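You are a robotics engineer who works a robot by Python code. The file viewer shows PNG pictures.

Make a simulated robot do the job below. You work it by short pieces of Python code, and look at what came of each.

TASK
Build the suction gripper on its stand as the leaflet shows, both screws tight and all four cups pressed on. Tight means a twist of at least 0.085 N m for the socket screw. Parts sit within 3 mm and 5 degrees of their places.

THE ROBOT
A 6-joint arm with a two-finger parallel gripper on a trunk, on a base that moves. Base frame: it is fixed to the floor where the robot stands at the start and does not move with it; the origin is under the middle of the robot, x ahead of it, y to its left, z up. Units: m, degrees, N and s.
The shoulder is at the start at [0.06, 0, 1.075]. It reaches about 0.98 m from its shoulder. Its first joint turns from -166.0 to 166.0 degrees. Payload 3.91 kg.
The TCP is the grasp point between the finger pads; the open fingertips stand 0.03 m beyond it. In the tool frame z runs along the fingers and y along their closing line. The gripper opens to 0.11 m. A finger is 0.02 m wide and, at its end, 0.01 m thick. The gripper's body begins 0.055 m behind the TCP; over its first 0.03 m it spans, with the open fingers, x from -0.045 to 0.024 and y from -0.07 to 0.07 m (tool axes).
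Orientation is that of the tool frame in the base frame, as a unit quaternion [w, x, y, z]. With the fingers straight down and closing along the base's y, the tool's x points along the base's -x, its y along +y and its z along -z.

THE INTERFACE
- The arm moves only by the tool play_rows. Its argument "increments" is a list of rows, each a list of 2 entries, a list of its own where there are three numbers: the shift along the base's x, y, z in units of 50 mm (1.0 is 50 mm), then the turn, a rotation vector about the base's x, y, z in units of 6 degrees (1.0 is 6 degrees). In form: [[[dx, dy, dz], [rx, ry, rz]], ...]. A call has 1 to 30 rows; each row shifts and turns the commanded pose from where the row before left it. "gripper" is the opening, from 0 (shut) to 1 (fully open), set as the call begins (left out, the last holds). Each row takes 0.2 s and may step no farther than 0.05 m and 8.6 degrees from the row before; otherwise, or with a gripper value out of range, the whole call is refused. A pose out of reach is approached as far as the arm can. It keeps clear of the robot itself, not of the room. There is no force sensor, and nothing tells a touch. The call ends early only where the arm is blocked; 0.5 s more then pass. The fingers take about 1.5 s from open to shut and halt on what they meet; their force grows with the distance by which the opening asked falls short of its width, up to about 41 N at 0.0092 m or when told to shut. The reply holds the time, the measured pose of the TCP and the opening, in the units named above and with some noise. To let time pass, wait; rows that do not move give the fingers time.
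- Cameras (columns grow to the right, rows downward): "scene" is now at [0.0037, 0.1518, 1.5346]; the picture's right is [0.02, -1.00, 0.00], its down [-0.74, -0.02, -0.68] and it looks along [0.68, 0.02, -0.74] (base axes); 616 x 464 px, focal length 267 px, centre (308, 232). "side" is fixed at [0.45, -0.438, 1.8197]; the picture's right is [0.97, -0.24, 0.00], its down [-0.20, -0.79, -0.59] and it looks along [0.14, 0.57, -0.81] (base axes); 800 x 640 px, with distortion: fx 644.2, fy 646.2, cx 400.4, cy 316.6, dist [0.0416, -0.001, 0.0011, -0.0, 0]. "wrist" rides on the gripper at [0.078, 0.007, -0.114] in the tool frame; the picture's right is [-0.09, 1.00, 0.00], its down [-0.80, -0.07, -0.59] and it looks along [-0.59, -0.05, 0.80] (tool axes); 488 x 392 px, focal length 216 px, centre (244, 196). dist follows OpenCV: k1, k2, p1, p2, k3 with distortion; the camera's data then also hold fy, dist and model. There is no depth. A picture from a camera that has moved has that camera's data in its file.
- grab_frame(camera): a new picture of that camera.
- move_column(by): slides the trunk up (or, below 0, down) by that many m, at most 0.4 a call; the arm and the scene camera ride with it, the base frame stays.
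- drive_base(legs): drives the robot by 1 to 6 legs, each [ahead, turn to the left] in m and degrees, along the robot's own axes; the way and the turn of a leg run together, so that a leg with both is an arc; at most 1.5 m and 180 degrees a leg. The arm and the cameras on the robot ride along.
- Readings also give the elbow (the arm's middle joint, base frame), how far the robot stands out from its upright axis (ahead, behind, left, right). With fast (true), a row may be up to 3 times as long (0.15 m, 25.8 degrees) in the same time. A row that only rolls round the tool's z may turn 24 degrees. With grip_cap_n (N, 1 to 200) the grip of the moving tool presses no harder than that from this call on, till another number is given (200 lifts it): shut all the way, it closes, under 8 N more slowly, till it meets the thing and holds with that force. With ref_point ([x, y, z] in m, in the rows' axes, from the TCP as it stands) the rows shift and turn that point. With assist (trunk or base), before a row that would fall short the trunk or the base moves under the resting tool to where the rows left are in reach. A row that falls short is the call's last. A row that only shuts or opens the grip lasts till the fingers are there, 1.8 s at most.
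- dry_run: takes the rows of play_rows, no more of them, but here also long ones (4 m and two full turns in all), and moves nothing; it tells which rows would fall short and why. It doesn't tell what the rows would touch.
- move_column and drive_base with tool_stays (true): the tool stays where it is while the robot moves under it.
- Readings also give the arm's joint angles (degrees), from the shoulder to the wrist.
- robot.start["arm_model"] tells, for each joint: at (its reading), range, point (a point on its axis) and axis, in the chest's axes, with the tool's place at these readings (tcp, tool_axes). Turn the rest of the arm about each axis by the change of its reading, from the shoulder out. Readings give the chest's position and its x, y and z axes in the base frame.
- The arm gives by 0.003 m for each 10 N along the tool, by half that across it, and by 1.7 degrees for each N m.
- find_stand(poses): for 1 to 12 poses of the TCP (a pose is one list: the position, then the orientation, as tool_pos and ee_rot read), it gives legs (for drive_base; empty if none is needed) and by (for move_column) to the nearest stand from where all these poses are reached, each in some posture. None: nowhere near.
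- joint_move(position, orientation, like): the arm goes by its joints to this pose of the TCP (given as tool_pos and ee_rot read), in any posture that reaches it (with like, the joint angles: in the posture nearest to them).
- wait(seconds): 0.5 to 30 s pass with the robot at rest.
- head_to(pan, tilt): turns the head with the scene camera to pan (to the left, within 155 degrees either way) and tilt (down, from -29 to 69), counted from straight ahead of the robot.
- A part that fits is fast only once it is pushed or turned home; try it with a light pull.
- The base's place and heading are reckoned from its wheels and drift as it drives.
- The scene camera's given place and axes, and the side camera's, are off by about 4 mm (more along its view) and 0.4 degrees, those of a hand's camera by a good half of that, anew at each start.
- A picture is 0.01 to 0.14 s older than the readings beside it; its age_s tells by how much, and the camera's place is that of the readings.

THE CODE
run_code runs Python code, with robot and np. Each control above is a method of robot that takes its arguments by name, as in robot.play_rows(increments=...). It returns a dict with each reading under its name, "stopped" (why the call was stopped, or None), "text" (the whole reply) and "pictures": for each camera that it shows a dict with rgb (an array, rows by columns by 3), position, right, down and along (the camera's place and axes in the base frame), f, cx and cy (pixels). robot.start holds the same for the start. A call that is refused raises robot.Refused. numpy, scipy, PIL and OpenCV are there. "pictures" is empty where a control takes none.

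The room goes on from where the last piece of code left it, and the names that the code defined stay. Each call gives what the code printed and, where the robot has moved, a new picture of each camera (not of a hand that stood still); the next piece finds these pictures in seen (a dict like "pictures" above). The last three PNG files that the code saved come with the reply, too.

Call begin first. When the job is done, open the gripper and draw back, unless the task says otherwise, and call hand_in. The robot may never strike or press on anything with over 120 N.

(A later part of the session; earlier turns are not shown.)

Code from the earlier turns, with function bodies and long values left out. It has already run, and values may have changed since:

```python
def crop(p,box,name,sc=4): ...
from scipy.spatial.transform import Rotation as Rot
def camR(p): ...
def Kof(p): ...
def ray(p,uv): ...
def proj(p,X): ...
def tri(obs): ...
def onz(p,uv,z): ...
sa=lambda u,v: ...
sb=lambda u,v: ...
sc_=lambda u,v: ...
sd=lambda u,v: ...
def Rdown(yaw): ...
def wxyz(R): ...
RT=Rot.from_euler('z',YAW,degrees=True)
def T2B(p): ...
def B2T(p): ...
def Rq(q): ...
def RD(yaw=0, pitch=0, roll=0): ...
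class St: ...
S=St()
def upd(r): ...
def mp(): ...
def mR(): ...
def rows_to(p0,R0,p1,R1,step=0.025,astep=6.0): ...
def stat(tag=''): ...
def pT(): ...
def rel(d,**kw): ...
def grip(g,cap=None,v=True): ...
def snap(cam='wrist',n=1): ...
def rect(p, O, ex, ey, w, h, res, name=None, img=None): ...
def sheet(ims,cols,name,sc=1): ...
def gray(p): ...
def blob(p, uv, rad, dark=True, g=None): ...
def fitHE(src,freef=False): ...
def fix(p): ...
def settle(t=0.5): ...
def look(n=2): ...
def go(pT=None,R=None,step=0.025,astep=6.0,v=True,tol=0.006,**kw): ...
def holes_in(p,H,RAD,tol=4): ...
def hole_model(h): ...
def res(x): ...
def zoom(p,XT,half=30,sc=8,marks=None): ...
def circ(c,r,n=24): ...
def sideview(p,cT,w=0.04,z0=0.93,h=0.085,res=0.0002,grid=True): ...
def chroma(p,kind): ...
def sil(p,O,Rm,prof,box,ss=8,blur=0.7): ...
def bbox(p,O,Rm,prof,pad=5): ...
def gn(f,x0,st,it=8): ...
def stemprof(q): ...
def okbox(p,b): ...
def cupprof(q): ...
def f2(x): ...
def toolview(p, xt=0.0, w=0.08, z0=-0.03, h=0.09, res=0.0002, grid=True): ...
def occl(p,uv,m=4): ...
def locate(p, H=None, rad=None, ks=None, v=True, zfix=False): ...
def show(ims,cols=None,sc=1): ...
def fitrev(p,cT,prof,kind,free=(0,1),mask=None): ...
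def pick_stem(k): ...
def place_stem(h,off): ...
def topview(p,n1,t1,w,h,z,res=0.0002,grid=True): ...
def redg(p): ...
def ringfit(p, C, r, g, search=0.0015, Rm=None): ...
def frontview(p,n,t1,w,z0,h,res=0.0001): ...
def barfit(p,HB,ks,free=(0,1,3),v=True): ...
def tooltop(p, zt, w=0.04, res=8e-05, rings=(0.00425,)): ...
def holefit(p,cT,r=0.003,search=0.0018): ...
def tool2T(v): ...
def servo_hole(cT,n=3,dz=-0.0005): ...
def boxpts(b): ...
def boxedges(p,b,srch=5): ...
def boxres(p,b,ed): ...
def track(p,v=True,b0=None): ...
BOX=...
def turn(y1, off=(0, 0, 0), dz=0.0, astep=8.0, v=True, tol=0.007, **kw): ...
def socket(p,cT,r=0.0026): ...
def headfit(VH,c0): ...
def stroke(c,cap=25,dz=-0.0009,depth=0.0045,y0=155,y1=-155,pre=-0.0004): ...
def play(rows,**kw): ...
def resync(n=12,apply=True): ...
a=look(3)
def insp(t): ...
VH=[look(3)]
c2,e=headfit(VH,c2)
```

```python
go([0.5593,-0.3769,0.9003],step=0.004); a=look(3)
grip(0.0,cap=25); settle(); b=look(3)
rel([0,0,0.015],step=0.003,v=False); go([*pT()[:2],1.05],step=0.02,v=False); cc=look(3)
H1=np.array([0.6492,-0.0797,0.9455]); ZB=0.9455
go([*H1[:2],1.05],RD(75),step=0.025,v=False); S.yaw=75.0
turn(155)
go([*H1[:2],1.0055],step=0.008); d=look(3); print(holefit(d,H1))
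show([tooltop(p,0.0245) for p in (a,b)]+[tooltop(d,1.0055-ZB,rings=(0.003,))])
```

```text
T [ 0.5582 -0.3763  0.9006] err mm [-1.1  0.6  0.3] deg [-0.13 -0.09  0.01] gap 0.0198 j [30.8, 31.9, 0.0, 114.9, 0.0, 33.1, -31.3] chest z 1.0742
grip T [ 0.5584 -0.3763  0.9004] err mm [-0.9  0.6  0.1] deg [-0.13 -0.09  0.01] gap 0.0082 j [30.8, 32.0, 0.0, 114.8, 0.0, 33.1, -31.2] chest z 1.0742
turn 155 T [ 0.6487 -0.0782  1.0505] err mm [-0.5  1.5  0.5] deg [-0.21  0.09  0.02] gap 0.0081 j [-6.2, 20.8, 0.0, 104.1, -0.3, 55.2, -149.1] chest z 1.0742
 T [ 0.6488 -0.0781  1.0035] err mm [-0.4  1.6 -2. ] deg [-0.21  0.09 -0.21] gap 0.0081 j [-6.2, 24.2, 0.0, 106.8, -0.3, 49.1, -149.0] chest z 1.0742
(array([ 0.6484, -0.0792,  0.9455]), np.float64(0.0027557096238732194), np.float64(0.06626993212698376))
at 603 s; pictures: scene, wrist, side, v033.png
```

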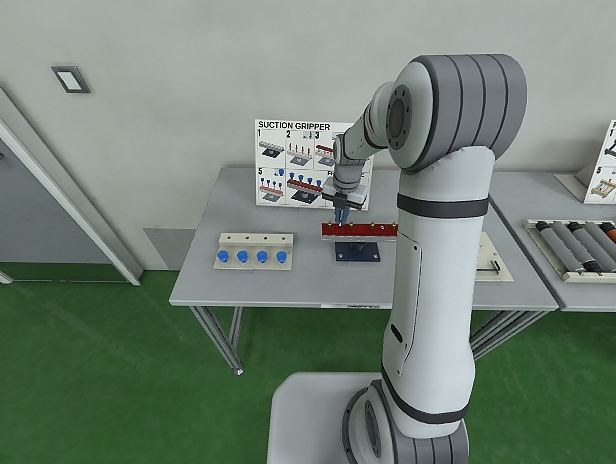

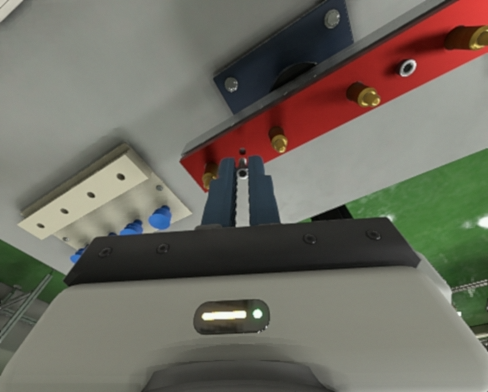

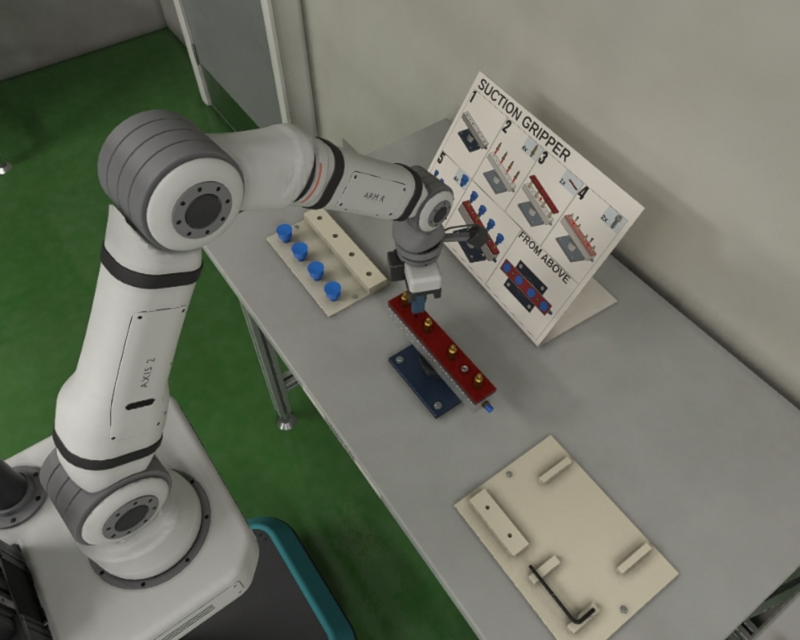

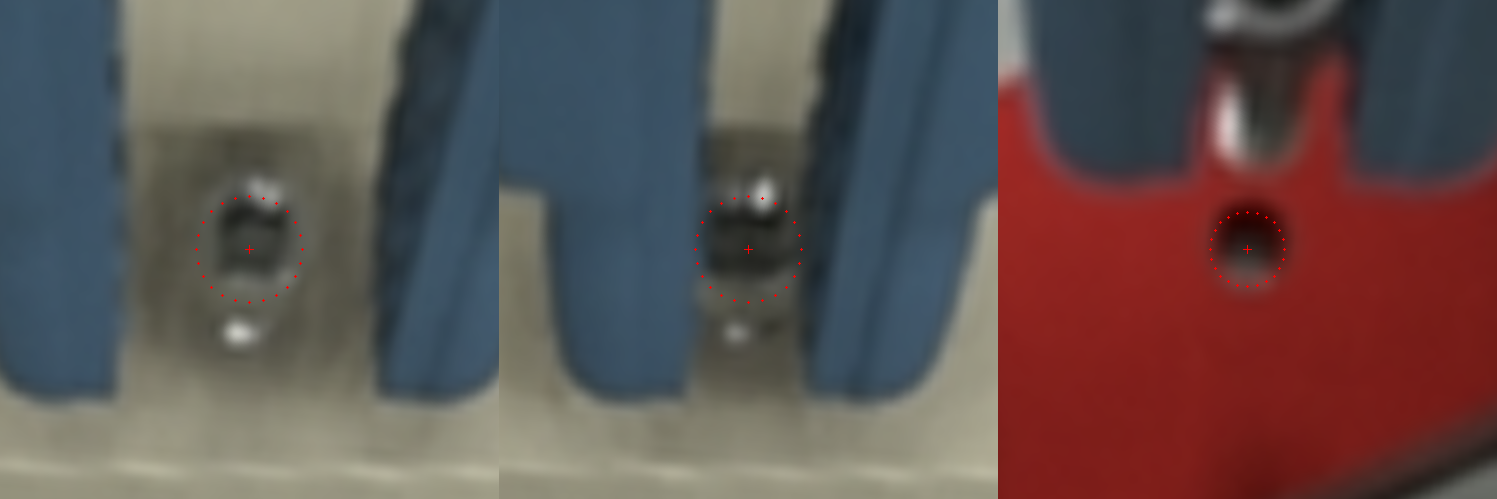

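```python
def holefit(p,cT,r=0.0031,search=0.0018):
    im=p['img']; g=(im[...,0]-0.5*im[...,1]-0.5*im[...,2]).astype(np.float32); C=T2B(cT)
    for s_ in (search,0.001):
        q=ringfit(p,C,r,g,search=s_)
        if q is None: return None
        C=q[0]
    return B2T(C),q[1],q[2]
tipoff=[-0.0011,-0.0001,0]
a=servo_hole(H1,4,0)
ims=[tooltop(a,pT()[2]-ZB,rings=(0.003,))]
for z in (0.998,0.992):
    go([*pT()[:2],z],step=0.002); a=look(3); ims.append(tooltop(a,z-ZB,rings=(0.003,)))
show(ims)
```

```text
hole [ 0.6489 -0.0795  0.9455] 5.7 0.07 err [ 0.62 -0.34]
hole [ 0.6492 -0.0797  0.9455] 5.7 0.09 err [ 0.6  -0.33]
hole [ 0.6496 -0.0799  0.9455] 5.7 0.08 err [ 0.6  -0.34]
hole [ 0.6497 -0.079   0.9455] 5.6 0.06 err [0.31 0.74]
 T [ 0.6498 -0.0792  0.9966] err mm [-0.6  0.7 -1.4] deg [-0.11  0.05 -0.21] gap 0.0081 j [-6.1, 24.9, 0.0, 107.0, -0.3, 48.2, -149.0] chest z 1.0742
 T [ 0.6502 -0.0802  0.9915] err mm [-0.3 -0.3 -0.5] deg [-0.11  0.05 -0.21] gap 0.0081 j [-6.1, 25.4, 0.0, 107.2, -0.3, 47.5, -149.0] chest z 1.0742
at 610 s; pictures: scene, wrist, side, v034.png
```

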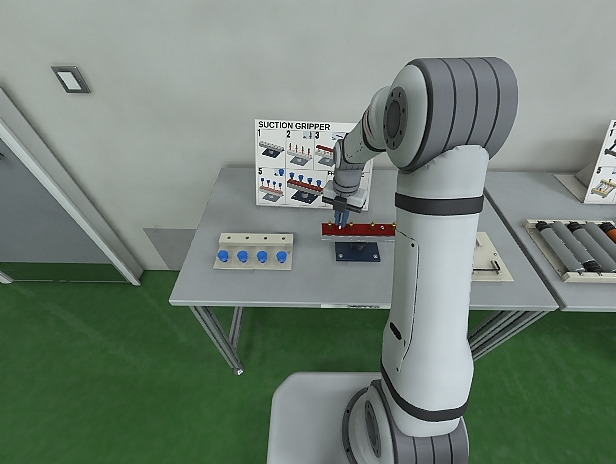

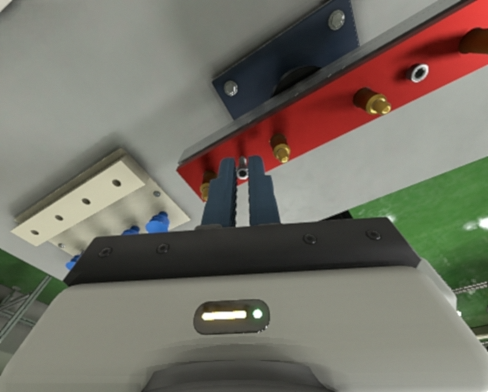

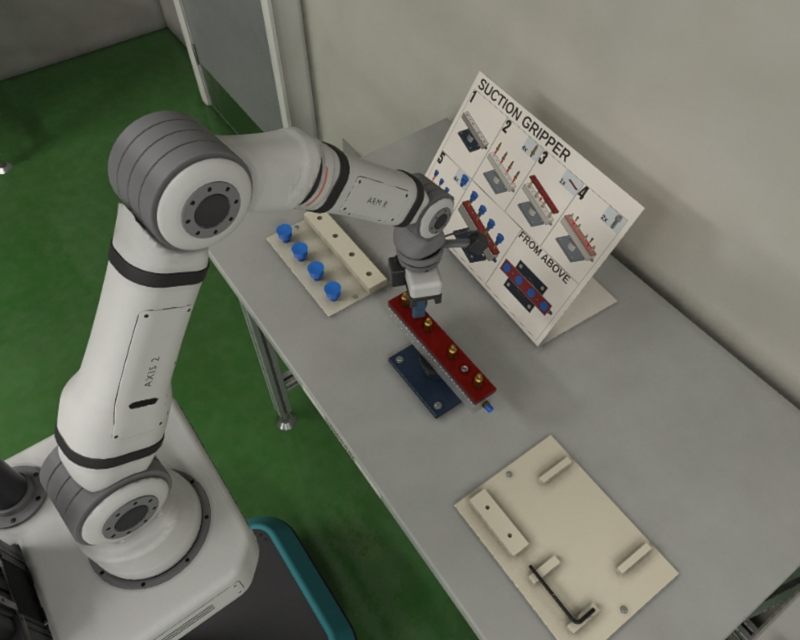

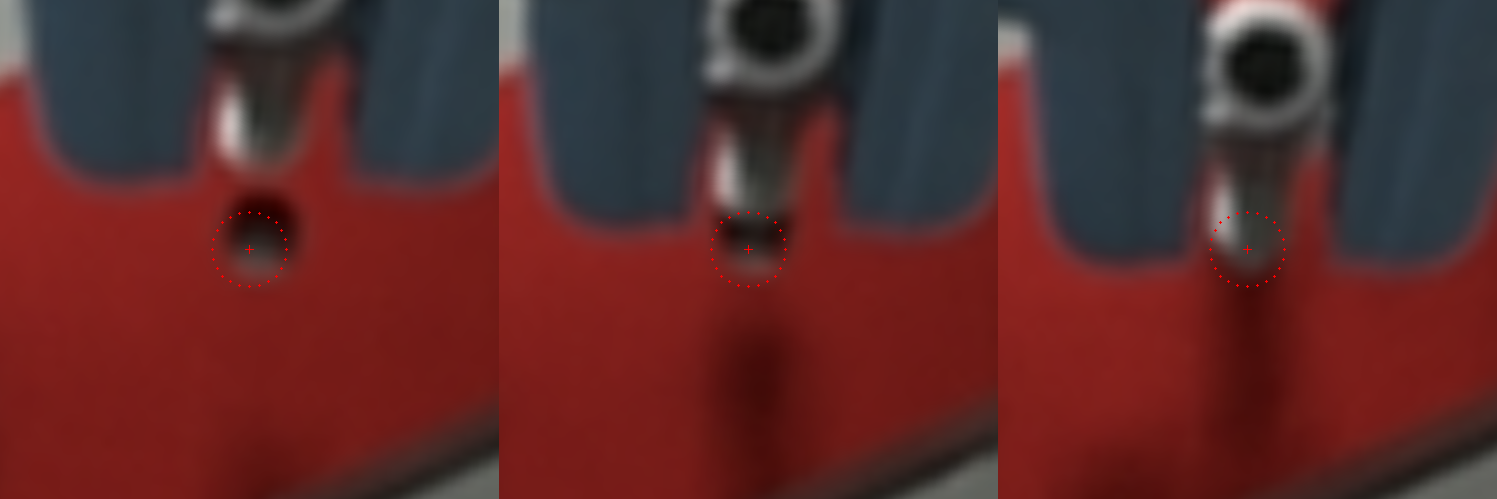

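```python
ims=[]
for z in (0.990,0.988,0.986,0.984,0.982,0.980,0.978):
    go([*pT()[:2],z],step=0.001,v=False); a=look(2); b=track(a); lag=(mp()-S.p)[2]; print('   z',z,'meas lag',round(lag*1000,1),S.r['finger_gap'])
    ims.append(tooltop(a,0.0245,w=0.03))
    if lag>0.002: break
show(ims,4)
```

```text
track d mm [ 1.26 -4.51  2.53] yaw 0.02 true TCP [ 0.6517 -0.0844  0.9925] n 272 rms 0.16
   z 0.99 meas lag 0.7 0.0081
track d mm [ 0.72 -4.53  1.97] yaw -0.01 true TCP [ 0.6512 -0.0844  0.99  ] n 273 rms 0.18
   z 0.988 meas lag -0.7 0.0081
track d mm [ 1.23 -4.48  2.49] yaw -0.03 true TCP [ 0.6517 -0.0843  0.9885] n 274 rms 0.21
   z 0.986 meas lag 0.2 0.0081
track d mm [ 1.24 -4.5   2.51] yaw -0.04 true TCP [ 0.6517 -0.0844  0.9865] n 278 rms 0.25
   z 0.984 meas lag 0.4 0.0081
track d mm [ 1.2  -4.87  2.26] yaw -0.05 true TCP [ 0.6517 -0.0847  0.9843] n 276 rms 0.25
   z 0.982 meas lag -1.2 0.0081
track d mm [ 1.22 -4.79  4.14] yaw -0.06 true TCP [ 0.6517 -0.0847  0.9841] n 275 rms 0.24
   z 0.98 meas lag 0.7 0.0081
track d mm [ 1.22 -4.81  6.12] yaw -0.06 true TCP [ 0.6517 -0.0847  0.9841] n 274 rms 0.24
   z 0.978 meas lag 2.7 0.0081
at 620 s; pictures: scene, wrist, side, v035.png
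```

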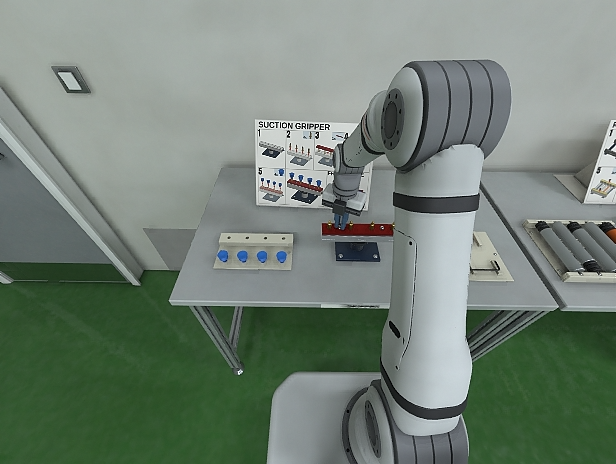

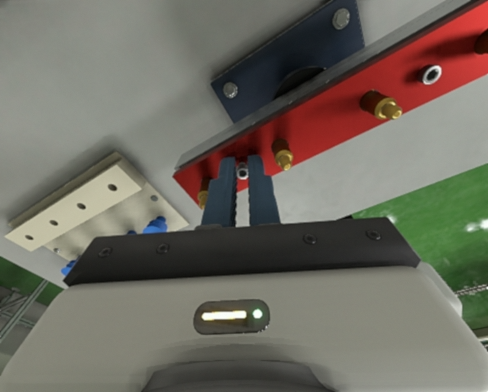

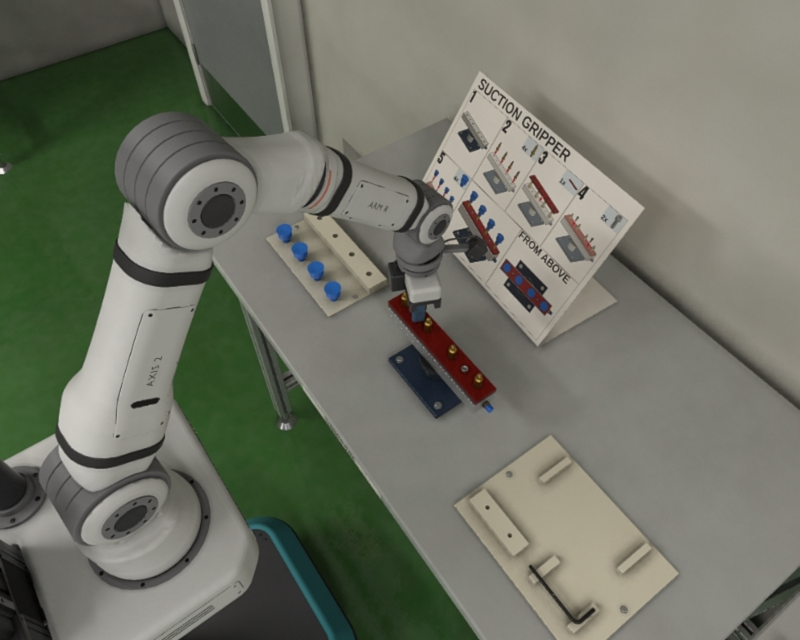

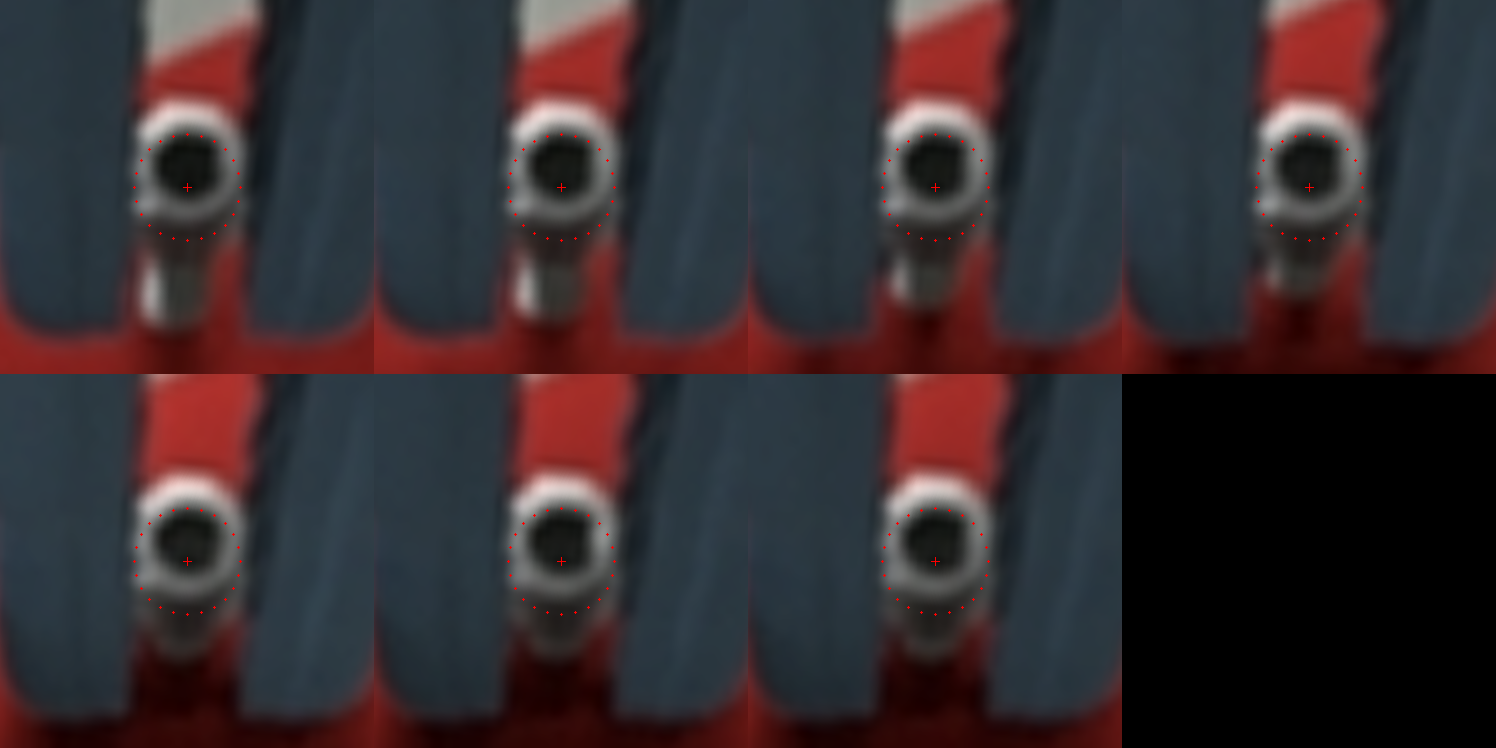

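```python
go([*pT()[:2],0.9797],v=False)
ims=[]
for y in (75,0,-75,-155):
    turn(y,off=(-0.0011,0,0),dz=-0.0002); a=look(2); ims.append(tooltop(a,0.0245,w=0.03))
for z in (0.981,0.9825,0.984,0.9805):
    go([*pT()[:2],z],step=0.001)
show(ims)
```

```text
turn 75 T [ 0.649  -0.0804  0.98  ] err mm [-0.2  0.1  0.5] deg [-0.15  0.05 -0.03] gap 0.0081 j [-6.0, 26.2, 0.0, 108.1, -0.1, 45.8, -69.5] chest z 1.0753
turn 0 T [ 0.6478 -0.0783  0.9802] err mm [-0.6  1.2  0.9] deg [ 0.07  0.34 -0.1 ] gap 0.0081 j [-6.2, 26.2, 0.0, 108.2, 0.0, 45.8, 5.7] chest z 1.0752
turn -75 T [ 0.6488 -0.0766  0.9801] err mm [-0.4  1.7  1. ] deg [-0.01 -0.16  0.02] gap 0.0081 j [-6.2, 26.2, 0.0, 108.2, 0.1, 45.5, 80.5] chest z 1.0753
turn -155 T [ 0.6499 -0.0794  0.9801] err mm [-0.6 -0.5  1.2] deg [-0.11 -0.23  0.18] gap 0.0082 j [-6.2, 26.3, 0.0, 108.0, 0.0, 45.4, 160.5] chest z 1.0752
 T [ 0.6498 -0.0795  0.9801] err mm [-0.7 -0.6 -0.9] deg [-0.11 -0.23  0.03] gap 0.0082 j [-6.1, 26.3, 0.0, 108.1, 0.1, 45.4, 160.5] chest z 1.0752
 T [ 0.6499 -0.0796  0.9801] err mm [-0.6 -0.6 -2.4] deg [-0.11 -0.23  0.03] gap 0.0082 j [-6.1, 26.3, 0.0, 108.1, 0.0, 45.4, 160.5] chest z 1.0756
 T [ 0.65   -0.0795  0.9801] err mm [-0.5 -0.5 -3.9] deg [ 0.   -0.11  0.03] gap 0.0082 j [-6.1, 26.2, 0.0, 108.1, 0.1, 45.5, 160.5] chest z 1.0755
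 T [ 0.6499 -0.0796  0.9801] err mm [-0.6 -0.6 -0.4] deg [ 0.01 -0.23  0.03] gap 0.0082 j [-6.1, 26.3, 0.0, 108.1, 0.1, 45.4, 160.5] chest z 1.0758
at 634 s; pictures: scene, wrist, side, v036.png
```

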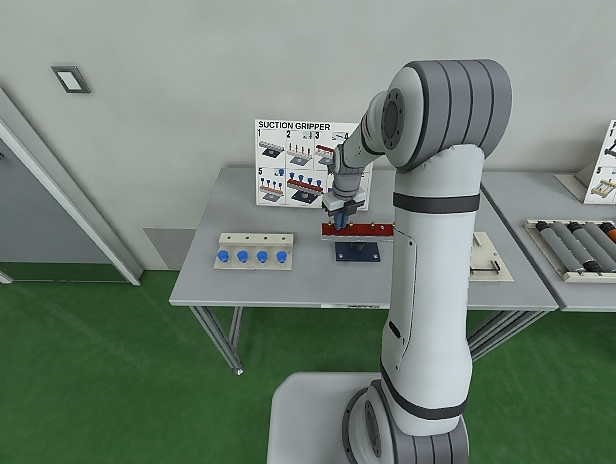

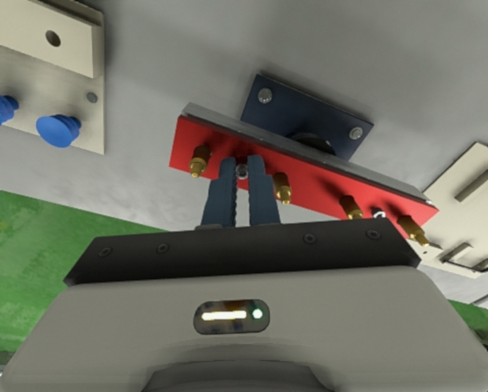

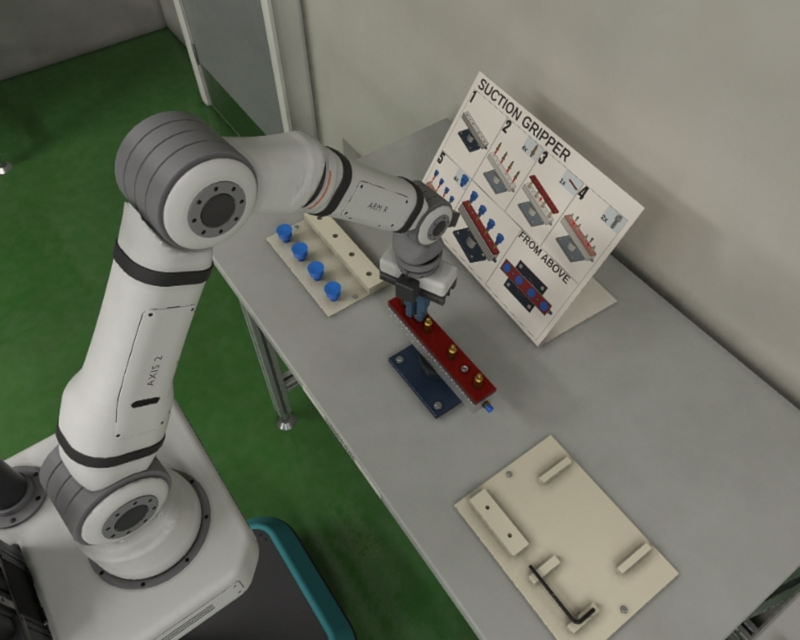

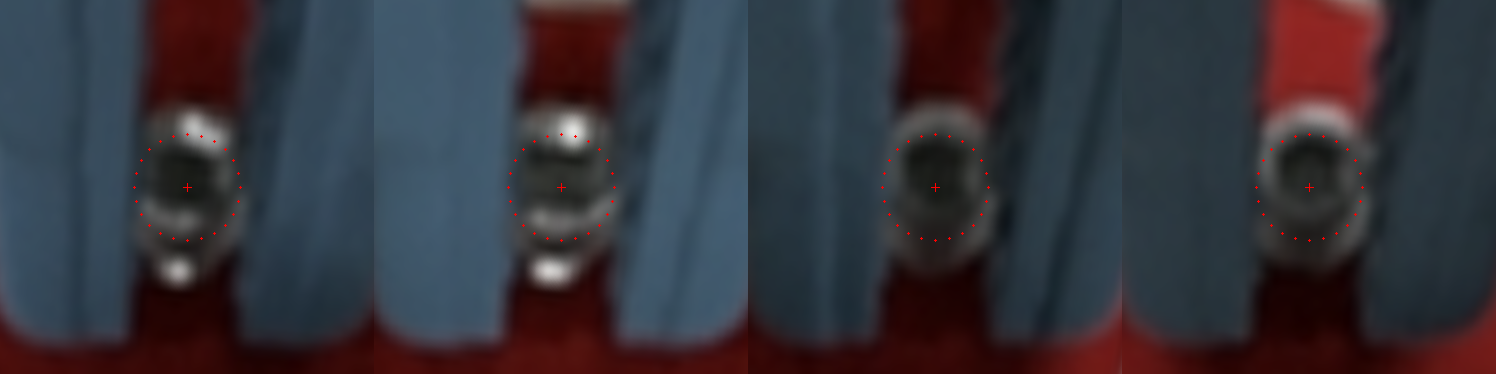

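```python
go([*pT()[:2],0.9808],v=False); grip(0.018); settle()
go([0.6493,-0.0793,0.9825],v=False)
VH=[look(2)]
for y in (-75,0,75,155):
    turn(y,v=False); VH.append(look(2))
cL,e=headfit(VH,np.array([0.6493,-0.0793,0.9565])); print(cL,e)
ims=[]
for i in range(4):
    cL,VH=stroke(cL,dz=-0.0007,depth=0.0045); ims+=[tooltop(p,B2T(p['cp'])[2]-cL[2],w=0.024,rings=(0.005,)) for p in VH]
show(ims,5,0.8)
```

```text
grip T [ 0.6501 -0.0795  0.9799] err mm [-0.3 -0.6 -0.9] deg [ 0.01 -0.23  0.03] gap 0.0184 j [-6.2, 26.3, 0.0, 108.0, 0.0, 45.4, 160.6] chest z 1.0756
[ 0.6491 -0.0794  0.9572] [0.0003, 0.0005, 0.0002, 0.0003, 0.0001]
gap 0.0086 0.0084 meas z 0.9815 0.9799 lag deg [-0.12  0.11 -0.33] j7 161.0
head [ 0.6487 -0.0793  0.9569] [0.0001, 0.0003, 0.0003, 0.0003, 0.0002]
gap 0.0088 0.0084 meas z 0.98 0.9786 lag deg [-0.11 -0.23 -0.08] j7 160.9
head [ 0.6483 -0.0792  0.9564] [0.0005, 0.0001, 0.0002, 0.0004, 0.0006]
gap 0.009 0.0082 meas z 0.9802 0.9785 lag deg [-0.23 -0.01 -0.08] j7 161.0
head [ 0.6487 -0.0791  0.957 ] [0.0004, 0.0002, 0.0002, 0.0004, 0.0006]
gap 0.0086 0.0086 meas z 0.9794 0.9782 lag deg [-0.22 -0.46 -0.08] j7 161.2
head [ 0.6487 -0.0794  0.9561] [0.0, 0.0002, 0.0, 0.0004, 0.0003]
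at 749 s; pictures: scene, wrist, side, v037.png
```

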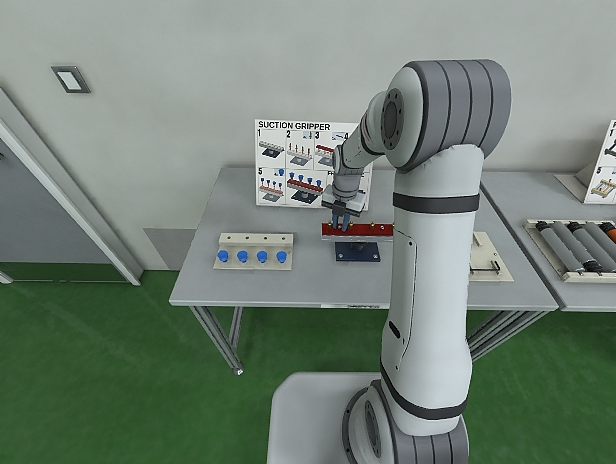

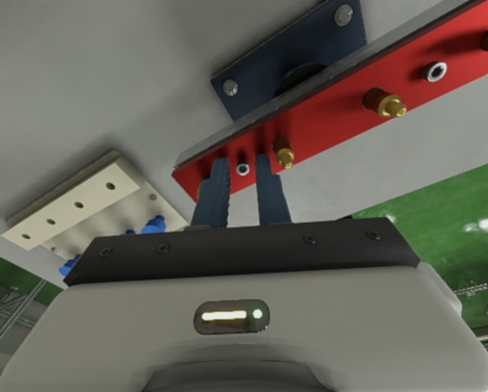

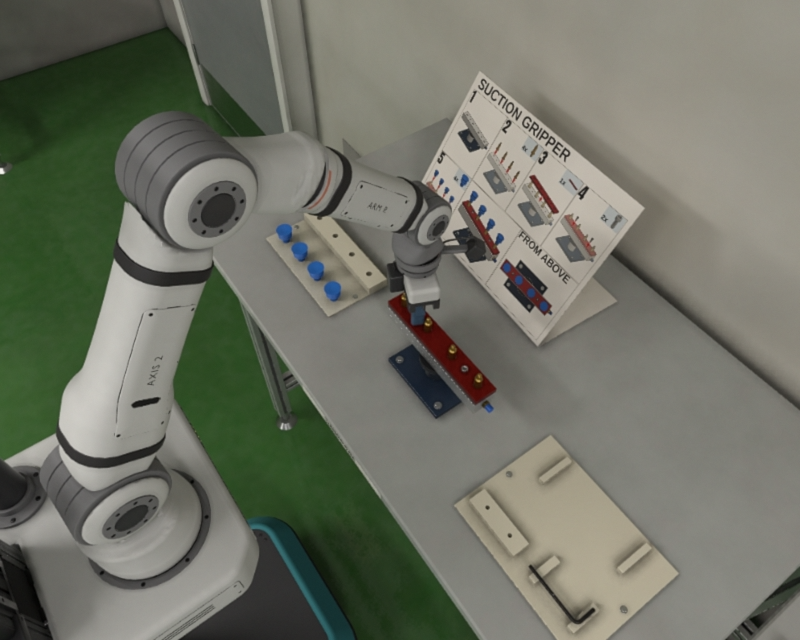

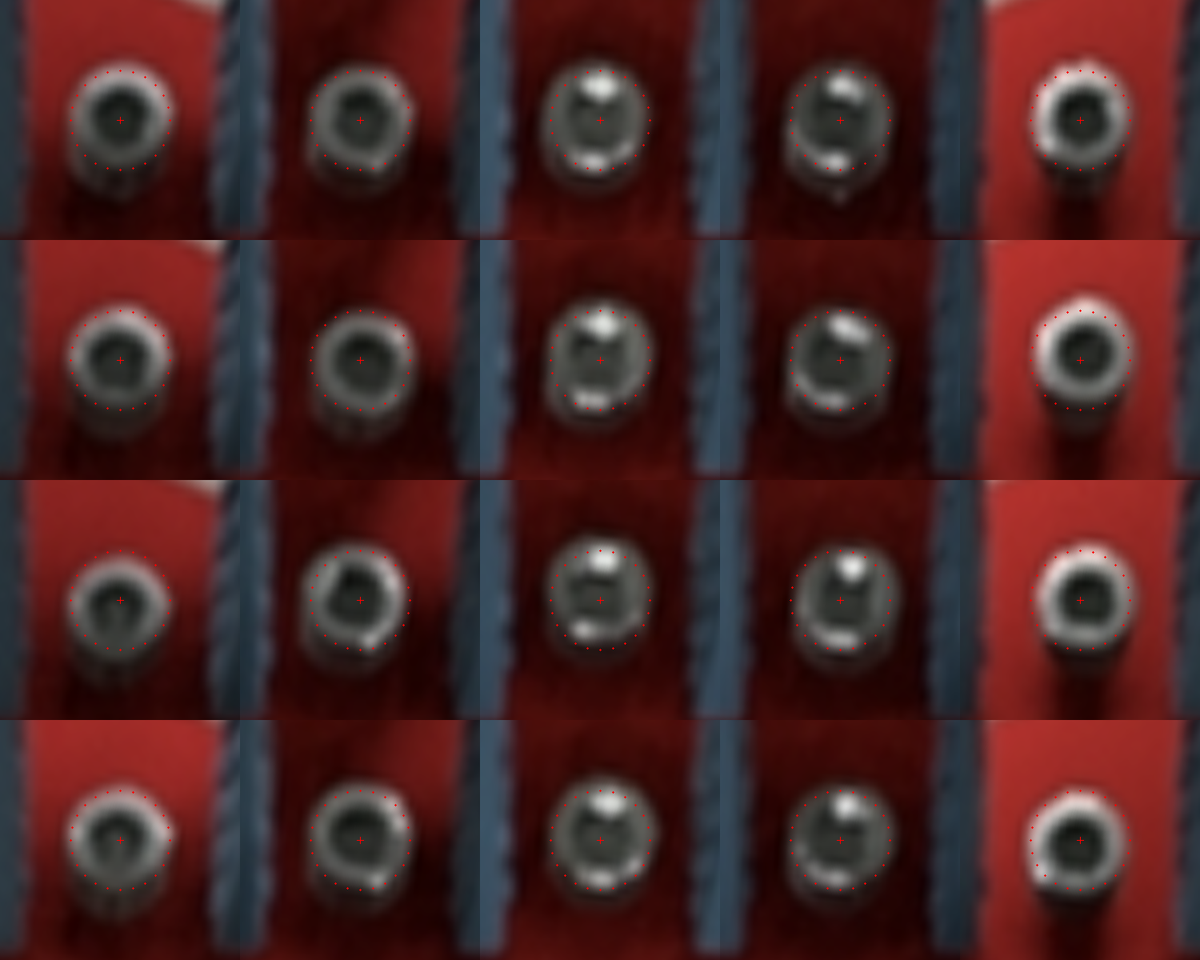

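```python
stat()
go([*pT()[:2],1.04],step=0.01,tol=0.012); turn(0,v=False,tol=0.012)
resync(10,True)
def off(n=8):
    p0=pT(); E=[]; rng=np.random.default_rng(2)
    for i in range(n):
        go(p0+rng.uniform(-1,1,3)*[0.02,0.02,0.008]+[0,0,0.008],v=False,tol=0.02); E.append(B2T(mp()-S.p)*1000)
    go(p0,v=False,tol=0.02); return np.round(np.mean(E,0),2)
print('base',off())
for k in range(6): upd(robot.play_rows(increments=[[[0,0,0.0004],[0,0,0]]]*30))
print('after 180 rows of +0.0004 (3.6 mm)',off())
for k in range(3): upd(robot.play_rows(increments=[[[0,0,-0.001],[0,0,0]]]*30))
print('after 90 rows of -0.001 (-4.5 mm)',off())
```

```text
T [ 0.6495 -0.0781  0.9782] err mm [ 0.8  1.  -4.6] deg [-0.16  0.2   0.02] gap 0.0185 j [-6.3, 26.3, 0.0, 108.2, -0.2, 45.6, -149.2] chest z 1.0756
 T [ 0.649  -0.0795  1.0363] err mm [ 0.3 -0.4 -3.7] deg [-0.16  0.2   0.02] gap 0.0185 j [-6.2, 21.7, 0.0, 105.2, -0.1, 53.3, -149.3] chest z 1.0756
mean T [-0.0919  0.303  -3.9861] [-0.0812 -0.0625 -0.0133] sd [0.8768 0.4019 0.63   0.0429 0.0777 0.    ]
base [0.12 0.27 0.13]
after 180 rows of +0.0004 (3.6 mm) [ 0.3   0.48 -0.15]
after 90 rows of -0.001 (-4.5 mm) [ 0.58 -0.17 -9.13]
at 837 s; pictures: scene, wrist, side
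```

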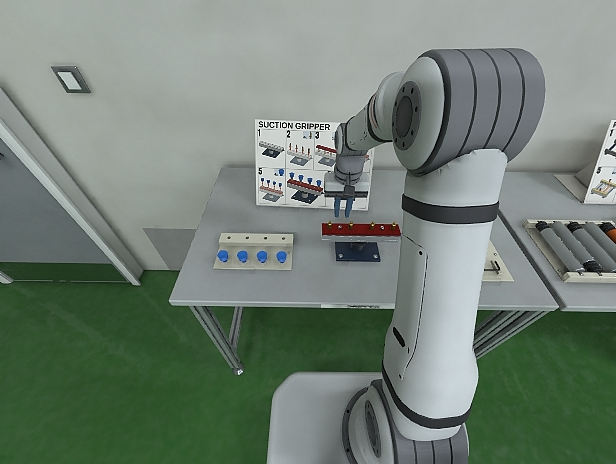

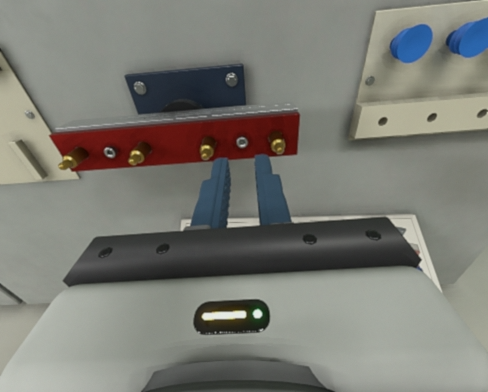

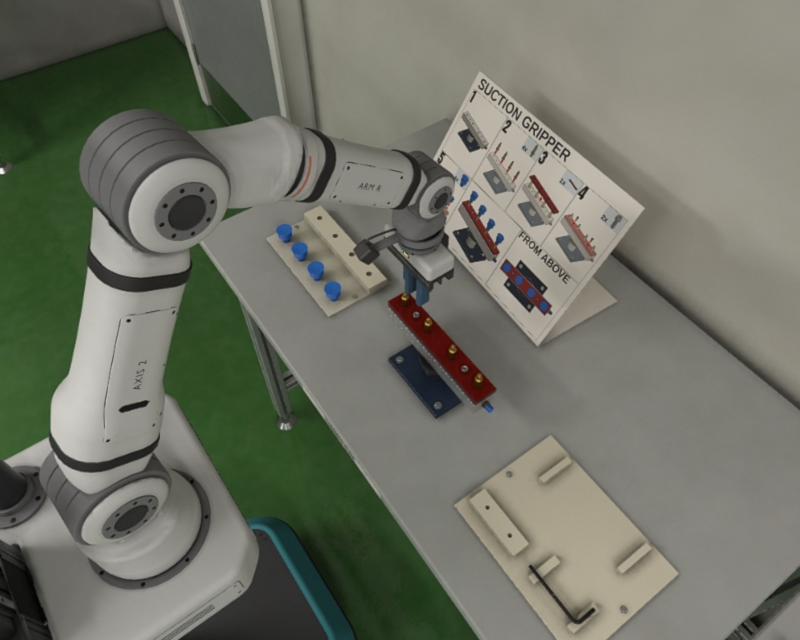

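```python
S.p=S.p+[0,0,-0.009]
QU=np.array([0.002]*3+[0.001]*3)
def play(rows,**kw):
    r=None; q=[]
    for a_,b_ in rows:
        w=np.r_[a_,b_]+S.rem; u=np.round(np.round(w/QU)*QU,6); S.rem=w-u; q.append([list(map(float,u[:3])),list(map(float,u[3:]))])
    for i in range(0,len(q),30):
        r=upd(robot.play_rows(increments=q[i:i+30],**kw))
        if r['stopped']: print('STOPPED',r['stopped']); break
    return r
go([0.648,-0.143,1.04],v=False); resync(14,True)
def insp():
    go([0.63,-0.143,1.04],RD(0,0),v=False); go([0.615,-0.143,1.0],RD(0,32),v=False); a=look(4); go([0.63,-0.143,1.04],RD(0,0),v=False); S.yaw=0.0
    b=track(a); d=BOX[:3]-b[:3]; a=dict(a); a['position']=a['position']+T2B(d); zs=[]
    for xy in ([0.6488,-0.0794],[0.6472,-0.2072]):
        q=socket(a,[*xy,0.953]); o_,d_=ray(a,proj(a,T2B(q[0]))[0]); o_=B2T(o_); d_=B2T(d_); zs.append((o_+d_*(xy[0]-o_[0])/d_[0]))
    print('heads',zs)
    return a,[sideview(a,xy,w=0.03,z0=0.97,h=0.04,res=0.00007) for xy in ([0.6488,-0.0794],[0.6472,-0.2072])]
a,ims=insp(); show(ims)
```

```text
mean T [ 0.962  -0.2101 -0.1718] [-0.0448  0.0163 -0.0229] sd [0.6083 0.774  0.8434 0.0575 0.0437 0.0346]
track d mm [ 1.79 -2.18 -0.8 ] yaw -0.24 true TCP [ 0.6168 -0.1452  0.9992] n 227 rms 0.3
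Traceback (most recent call last):
  File "code61", line 20, in <module>
    a,ims=insp(); show(ims)
          ~~~~^^
  File "code61", line 17, in insp
    q=socket(a,[*xy,0.953]); o_,d_=ray(a,proj(a,T2B(q[0]))[0]); o_=B2T(o_); d_=B2T(d_); zs.append((o_+d_*(xy[0]-o_[0])/d_[0]))
                                                    ~^^^
TypeError: 'NoneType' object is not subscriptable
at 854 s; pictures: scene, wrist, side
```

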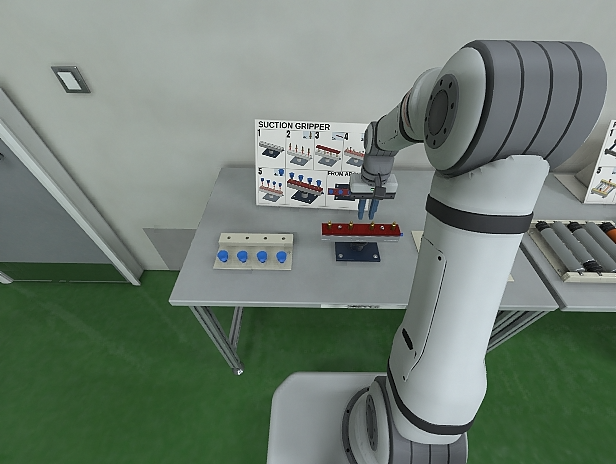

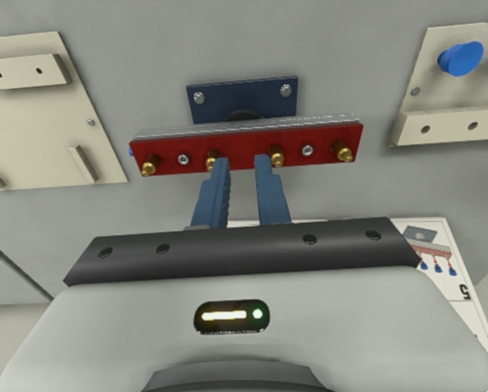

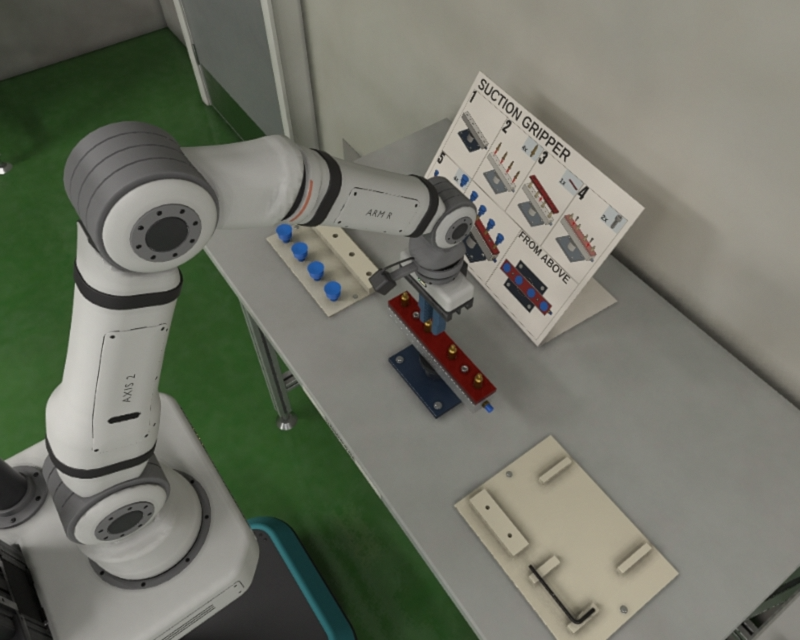

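```python
SXY=[np.array([0.6488,-0.0794]),np.array([0.6472,-0.2072])]
from scipy.ndimage import label, binary_fill_holes
def insp():
    go([0.63,-0.143,1.04],RD(0,0),v=False); go([0.625,-0.143,1.01],RD(0,25),v=False); a=look(4); go([0.63,-0.143,1.04],RD(0,0),v=False); S.yaw=0.0
    b=track(a); d=BOX[:3]-b[:3]; a=dict(a); a['position']=a['position']+T2B(d); ims=[]
    for xy in SXY:
        im=sideview(a,xy,w=0.018,z0=0.963,h=0.026,res=0.00005,grid=False); g=im[...,1].astype(float)
        m=binary_fill_holes(g>62); L,n=label(m); k=np.argmax(np.bincount(L.ravel())[1:])+1; ys,xs=np.where(L==k)
        print('head centroid z',round(0.963-ys.mean()*0.00005,5),'top edge',round(0.963-np.percentile(ys,1)*0.00005,5),'lateral',round((xs.mean()-180)*0.05,2))
        ims.append(sideview(a,xy,w=0.03,z0=0.97,h=0.04,res=0.00007))
    return a,ims
a,ims=insp(); show(ims); INS=[a]
```

```text
track d mm [ 1.5  -2.11 -0.72] yaw -0.26 true TCP [ 0.6265 -0.1451  1.0093] n 235 rms 0.23
head centroid z 0.95156 top edge 0.9562 lateral 1.94
head centroid z 0.95174 top edge 0.95635 lateral 0.74
at 858 s; pictures: scene, wrist, side, v038.png
```

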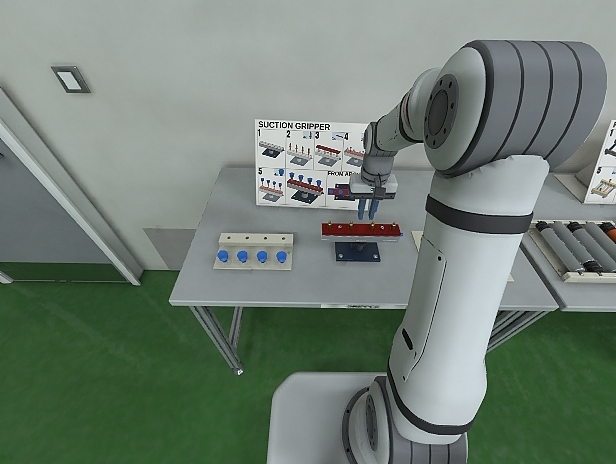

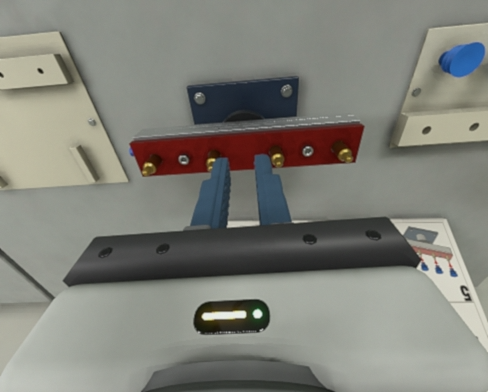

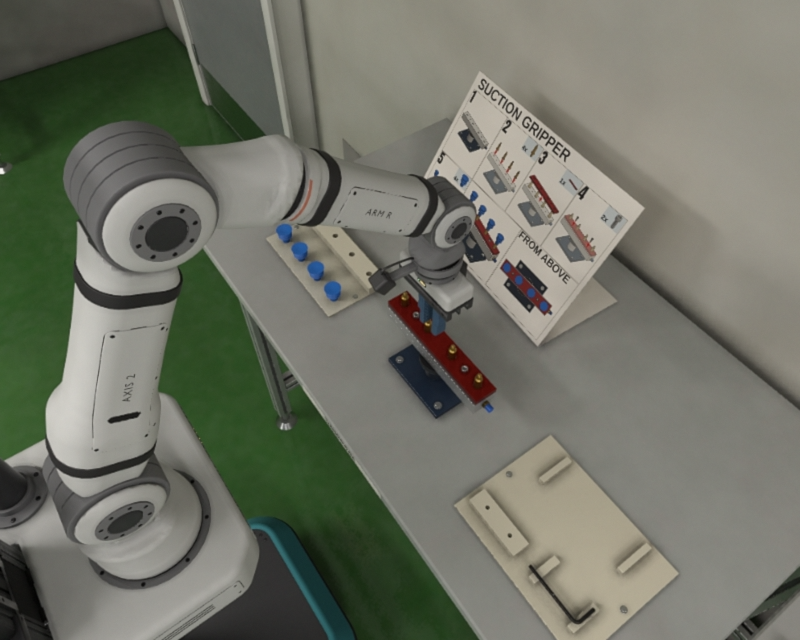

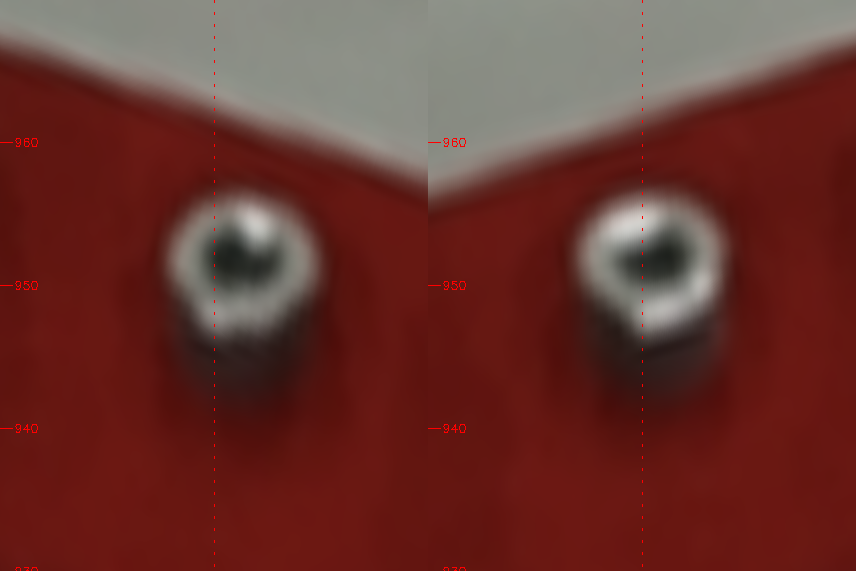

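```python
def goto_screw(i,z):
    c=np.array([*SXY[i],z])
    go([*pT()[:2],1.03],v=False); go([*c[:2],1.03],v=False); grip(0.018,v=False)
    turn(-155,v=False); go([*c[:2],z+0.028],step=0.006,v=False)
    VH=[look(2)]
    for y in (-75,0,75,155):
        turn(y,v=False); VH.append(look(2))
    c,e=headfit(VH,c); print('head',c,e); return c
def leave():
    go([*pT()[:2],1.03],step=0.008,v=False); turn(0,v=False) if S.yaw!=0 else None
def stroke2(c,cap=200,dz=-0.0007,depth=0.004):
    go([c[0],c[1],c[2]+0.03-depth],v=False,step=0.002)
    grip(0.0,cap=cap,v=False); settle(); log=[(155,S.r['finger_gap'],mp()[2])]
    for y in (93,31,-31,-93,-155):
        turn(y,dz=dz/5,v=False); e=RT.inv().apply((mR()*S.R.inv()).as_rotvec(degrees=True))
        log.append((y,S.r['finger_gap'],float(mp()[2]),round(float(e[2]),2),round(S.r['joint angles'][6]+y+S.r['joint angles'][0],1)))
    print(log)
    grip(0.018,v=False); settle(); rel([0,0,0.001],v=False)
    VH=[look(2)]
    for y in (-75,0,75,155):
        turn(y,v=False); VH.append(look(2))
    c1,e=headfit(VH,c+[0,0,dz/2]); print('head',c1,e,'off',np.round(B2T(mp()-S.p)*1000,1))
    return c1,VH
for i in (0,1):
    c=goto_screw(i,0.952)
    for k in range(2): c,VH=stroke2(c)
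    leave()
a,ims=insp(); show(ims); INS.append(a)
```

```text
head [ 0.6483 -0.0796  0.9517] [0.0003, 0.0002, 0.0002, 0.0001, 0.0004]
[(155, 0.0075, np.float64(0.9793)), (93, 0.0075, 0.9791, -0.09, -0.1), (31, 0.0075, 0.9789, -0.18, 0.0), (-31, 0.0074, 0.9784, 0.05, -0.4), (-93, 0.0075, 0.9783, -0.13, -0.5), (-155, 0.0075, 0.9782, -0.12, -0.7)]
head [ 0.6484 -0.0794  0.9509] [0.0003, 0.0006, 0.0005, 0.0004, 0.0001] off [1.2 1.  0.4]
[(155, 0.0078, np.float64(0.9781)), (93, 0.0075, 0.978, 0.16, -0.6), (31, 0.0077, 0.9779, 0.08, -0.1), (-31, 0.0075, 0.977, -0.18, -0.2), (-93, 0.0076, 0.9782, -0.2, -0.7), (-155, 0.008, 0.9788, -0.23, -0.8)]
head [ 0.6482 -0.0794  0.9508] [0.0001, 0.0002, 0.0004, 0.0002, 0.0001] off [0.6 0.3 2.2]
head [ 0.6466 -0.2077  0.9513] [0.0001, 0.0002, 0.0003, 0.0]
[(155, 0.0075, np.float64(0.979)), (93, 0.0075, 0.9789, -0.25, -0.5), (31, 0.0075, 0.9787, -0.28, 0.0), (-31, 0.0075, 0.9786, 0.05, -0.6), (-93, 0.0075, 0.978, 0.22, -0.8), (-155, 0.0075, 0.9779, -0.08, -0.9)]
head [ 0.6464 -0.2073  0.9507] [0.0005, 0.0003, 0.0004, 0.0002, 0.0001] off [ 0.7 -1.   1.2]
[(155, 0.0078, np.float64(0.9788)), (93, 0.0075, 0.9779, -0.09, -0.3), (31, 0.0077, 0.9778, 0.13, -0.2), (-31, 0.0085, 0.979, -0.29, -0.1), (-93, 0.0084, 0.9784, -0.29, -0.8), (-155, 0.0084, 0.9779, -0.23, -0.7)]
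head [ 0.6464 -0.2074  0.9504] [0.0002, 0.0003, 0.0005, 0.0005, 0.0001] off [ 1.  -0.1  0.8]
track d mm [ 0.75 -1.99 -0.4 ] yaw -0.38 true TCP [ 0.6258 -0.145   1.0096] n 234 rms 0.2
head centroid z 0.95087 top edge 0.95555 lateral 2.0
head centroid z 0.95123 top edge 0.95585 lateral 0.71
at 1017 s; pictures: scene, wrist, side, v039.png
```

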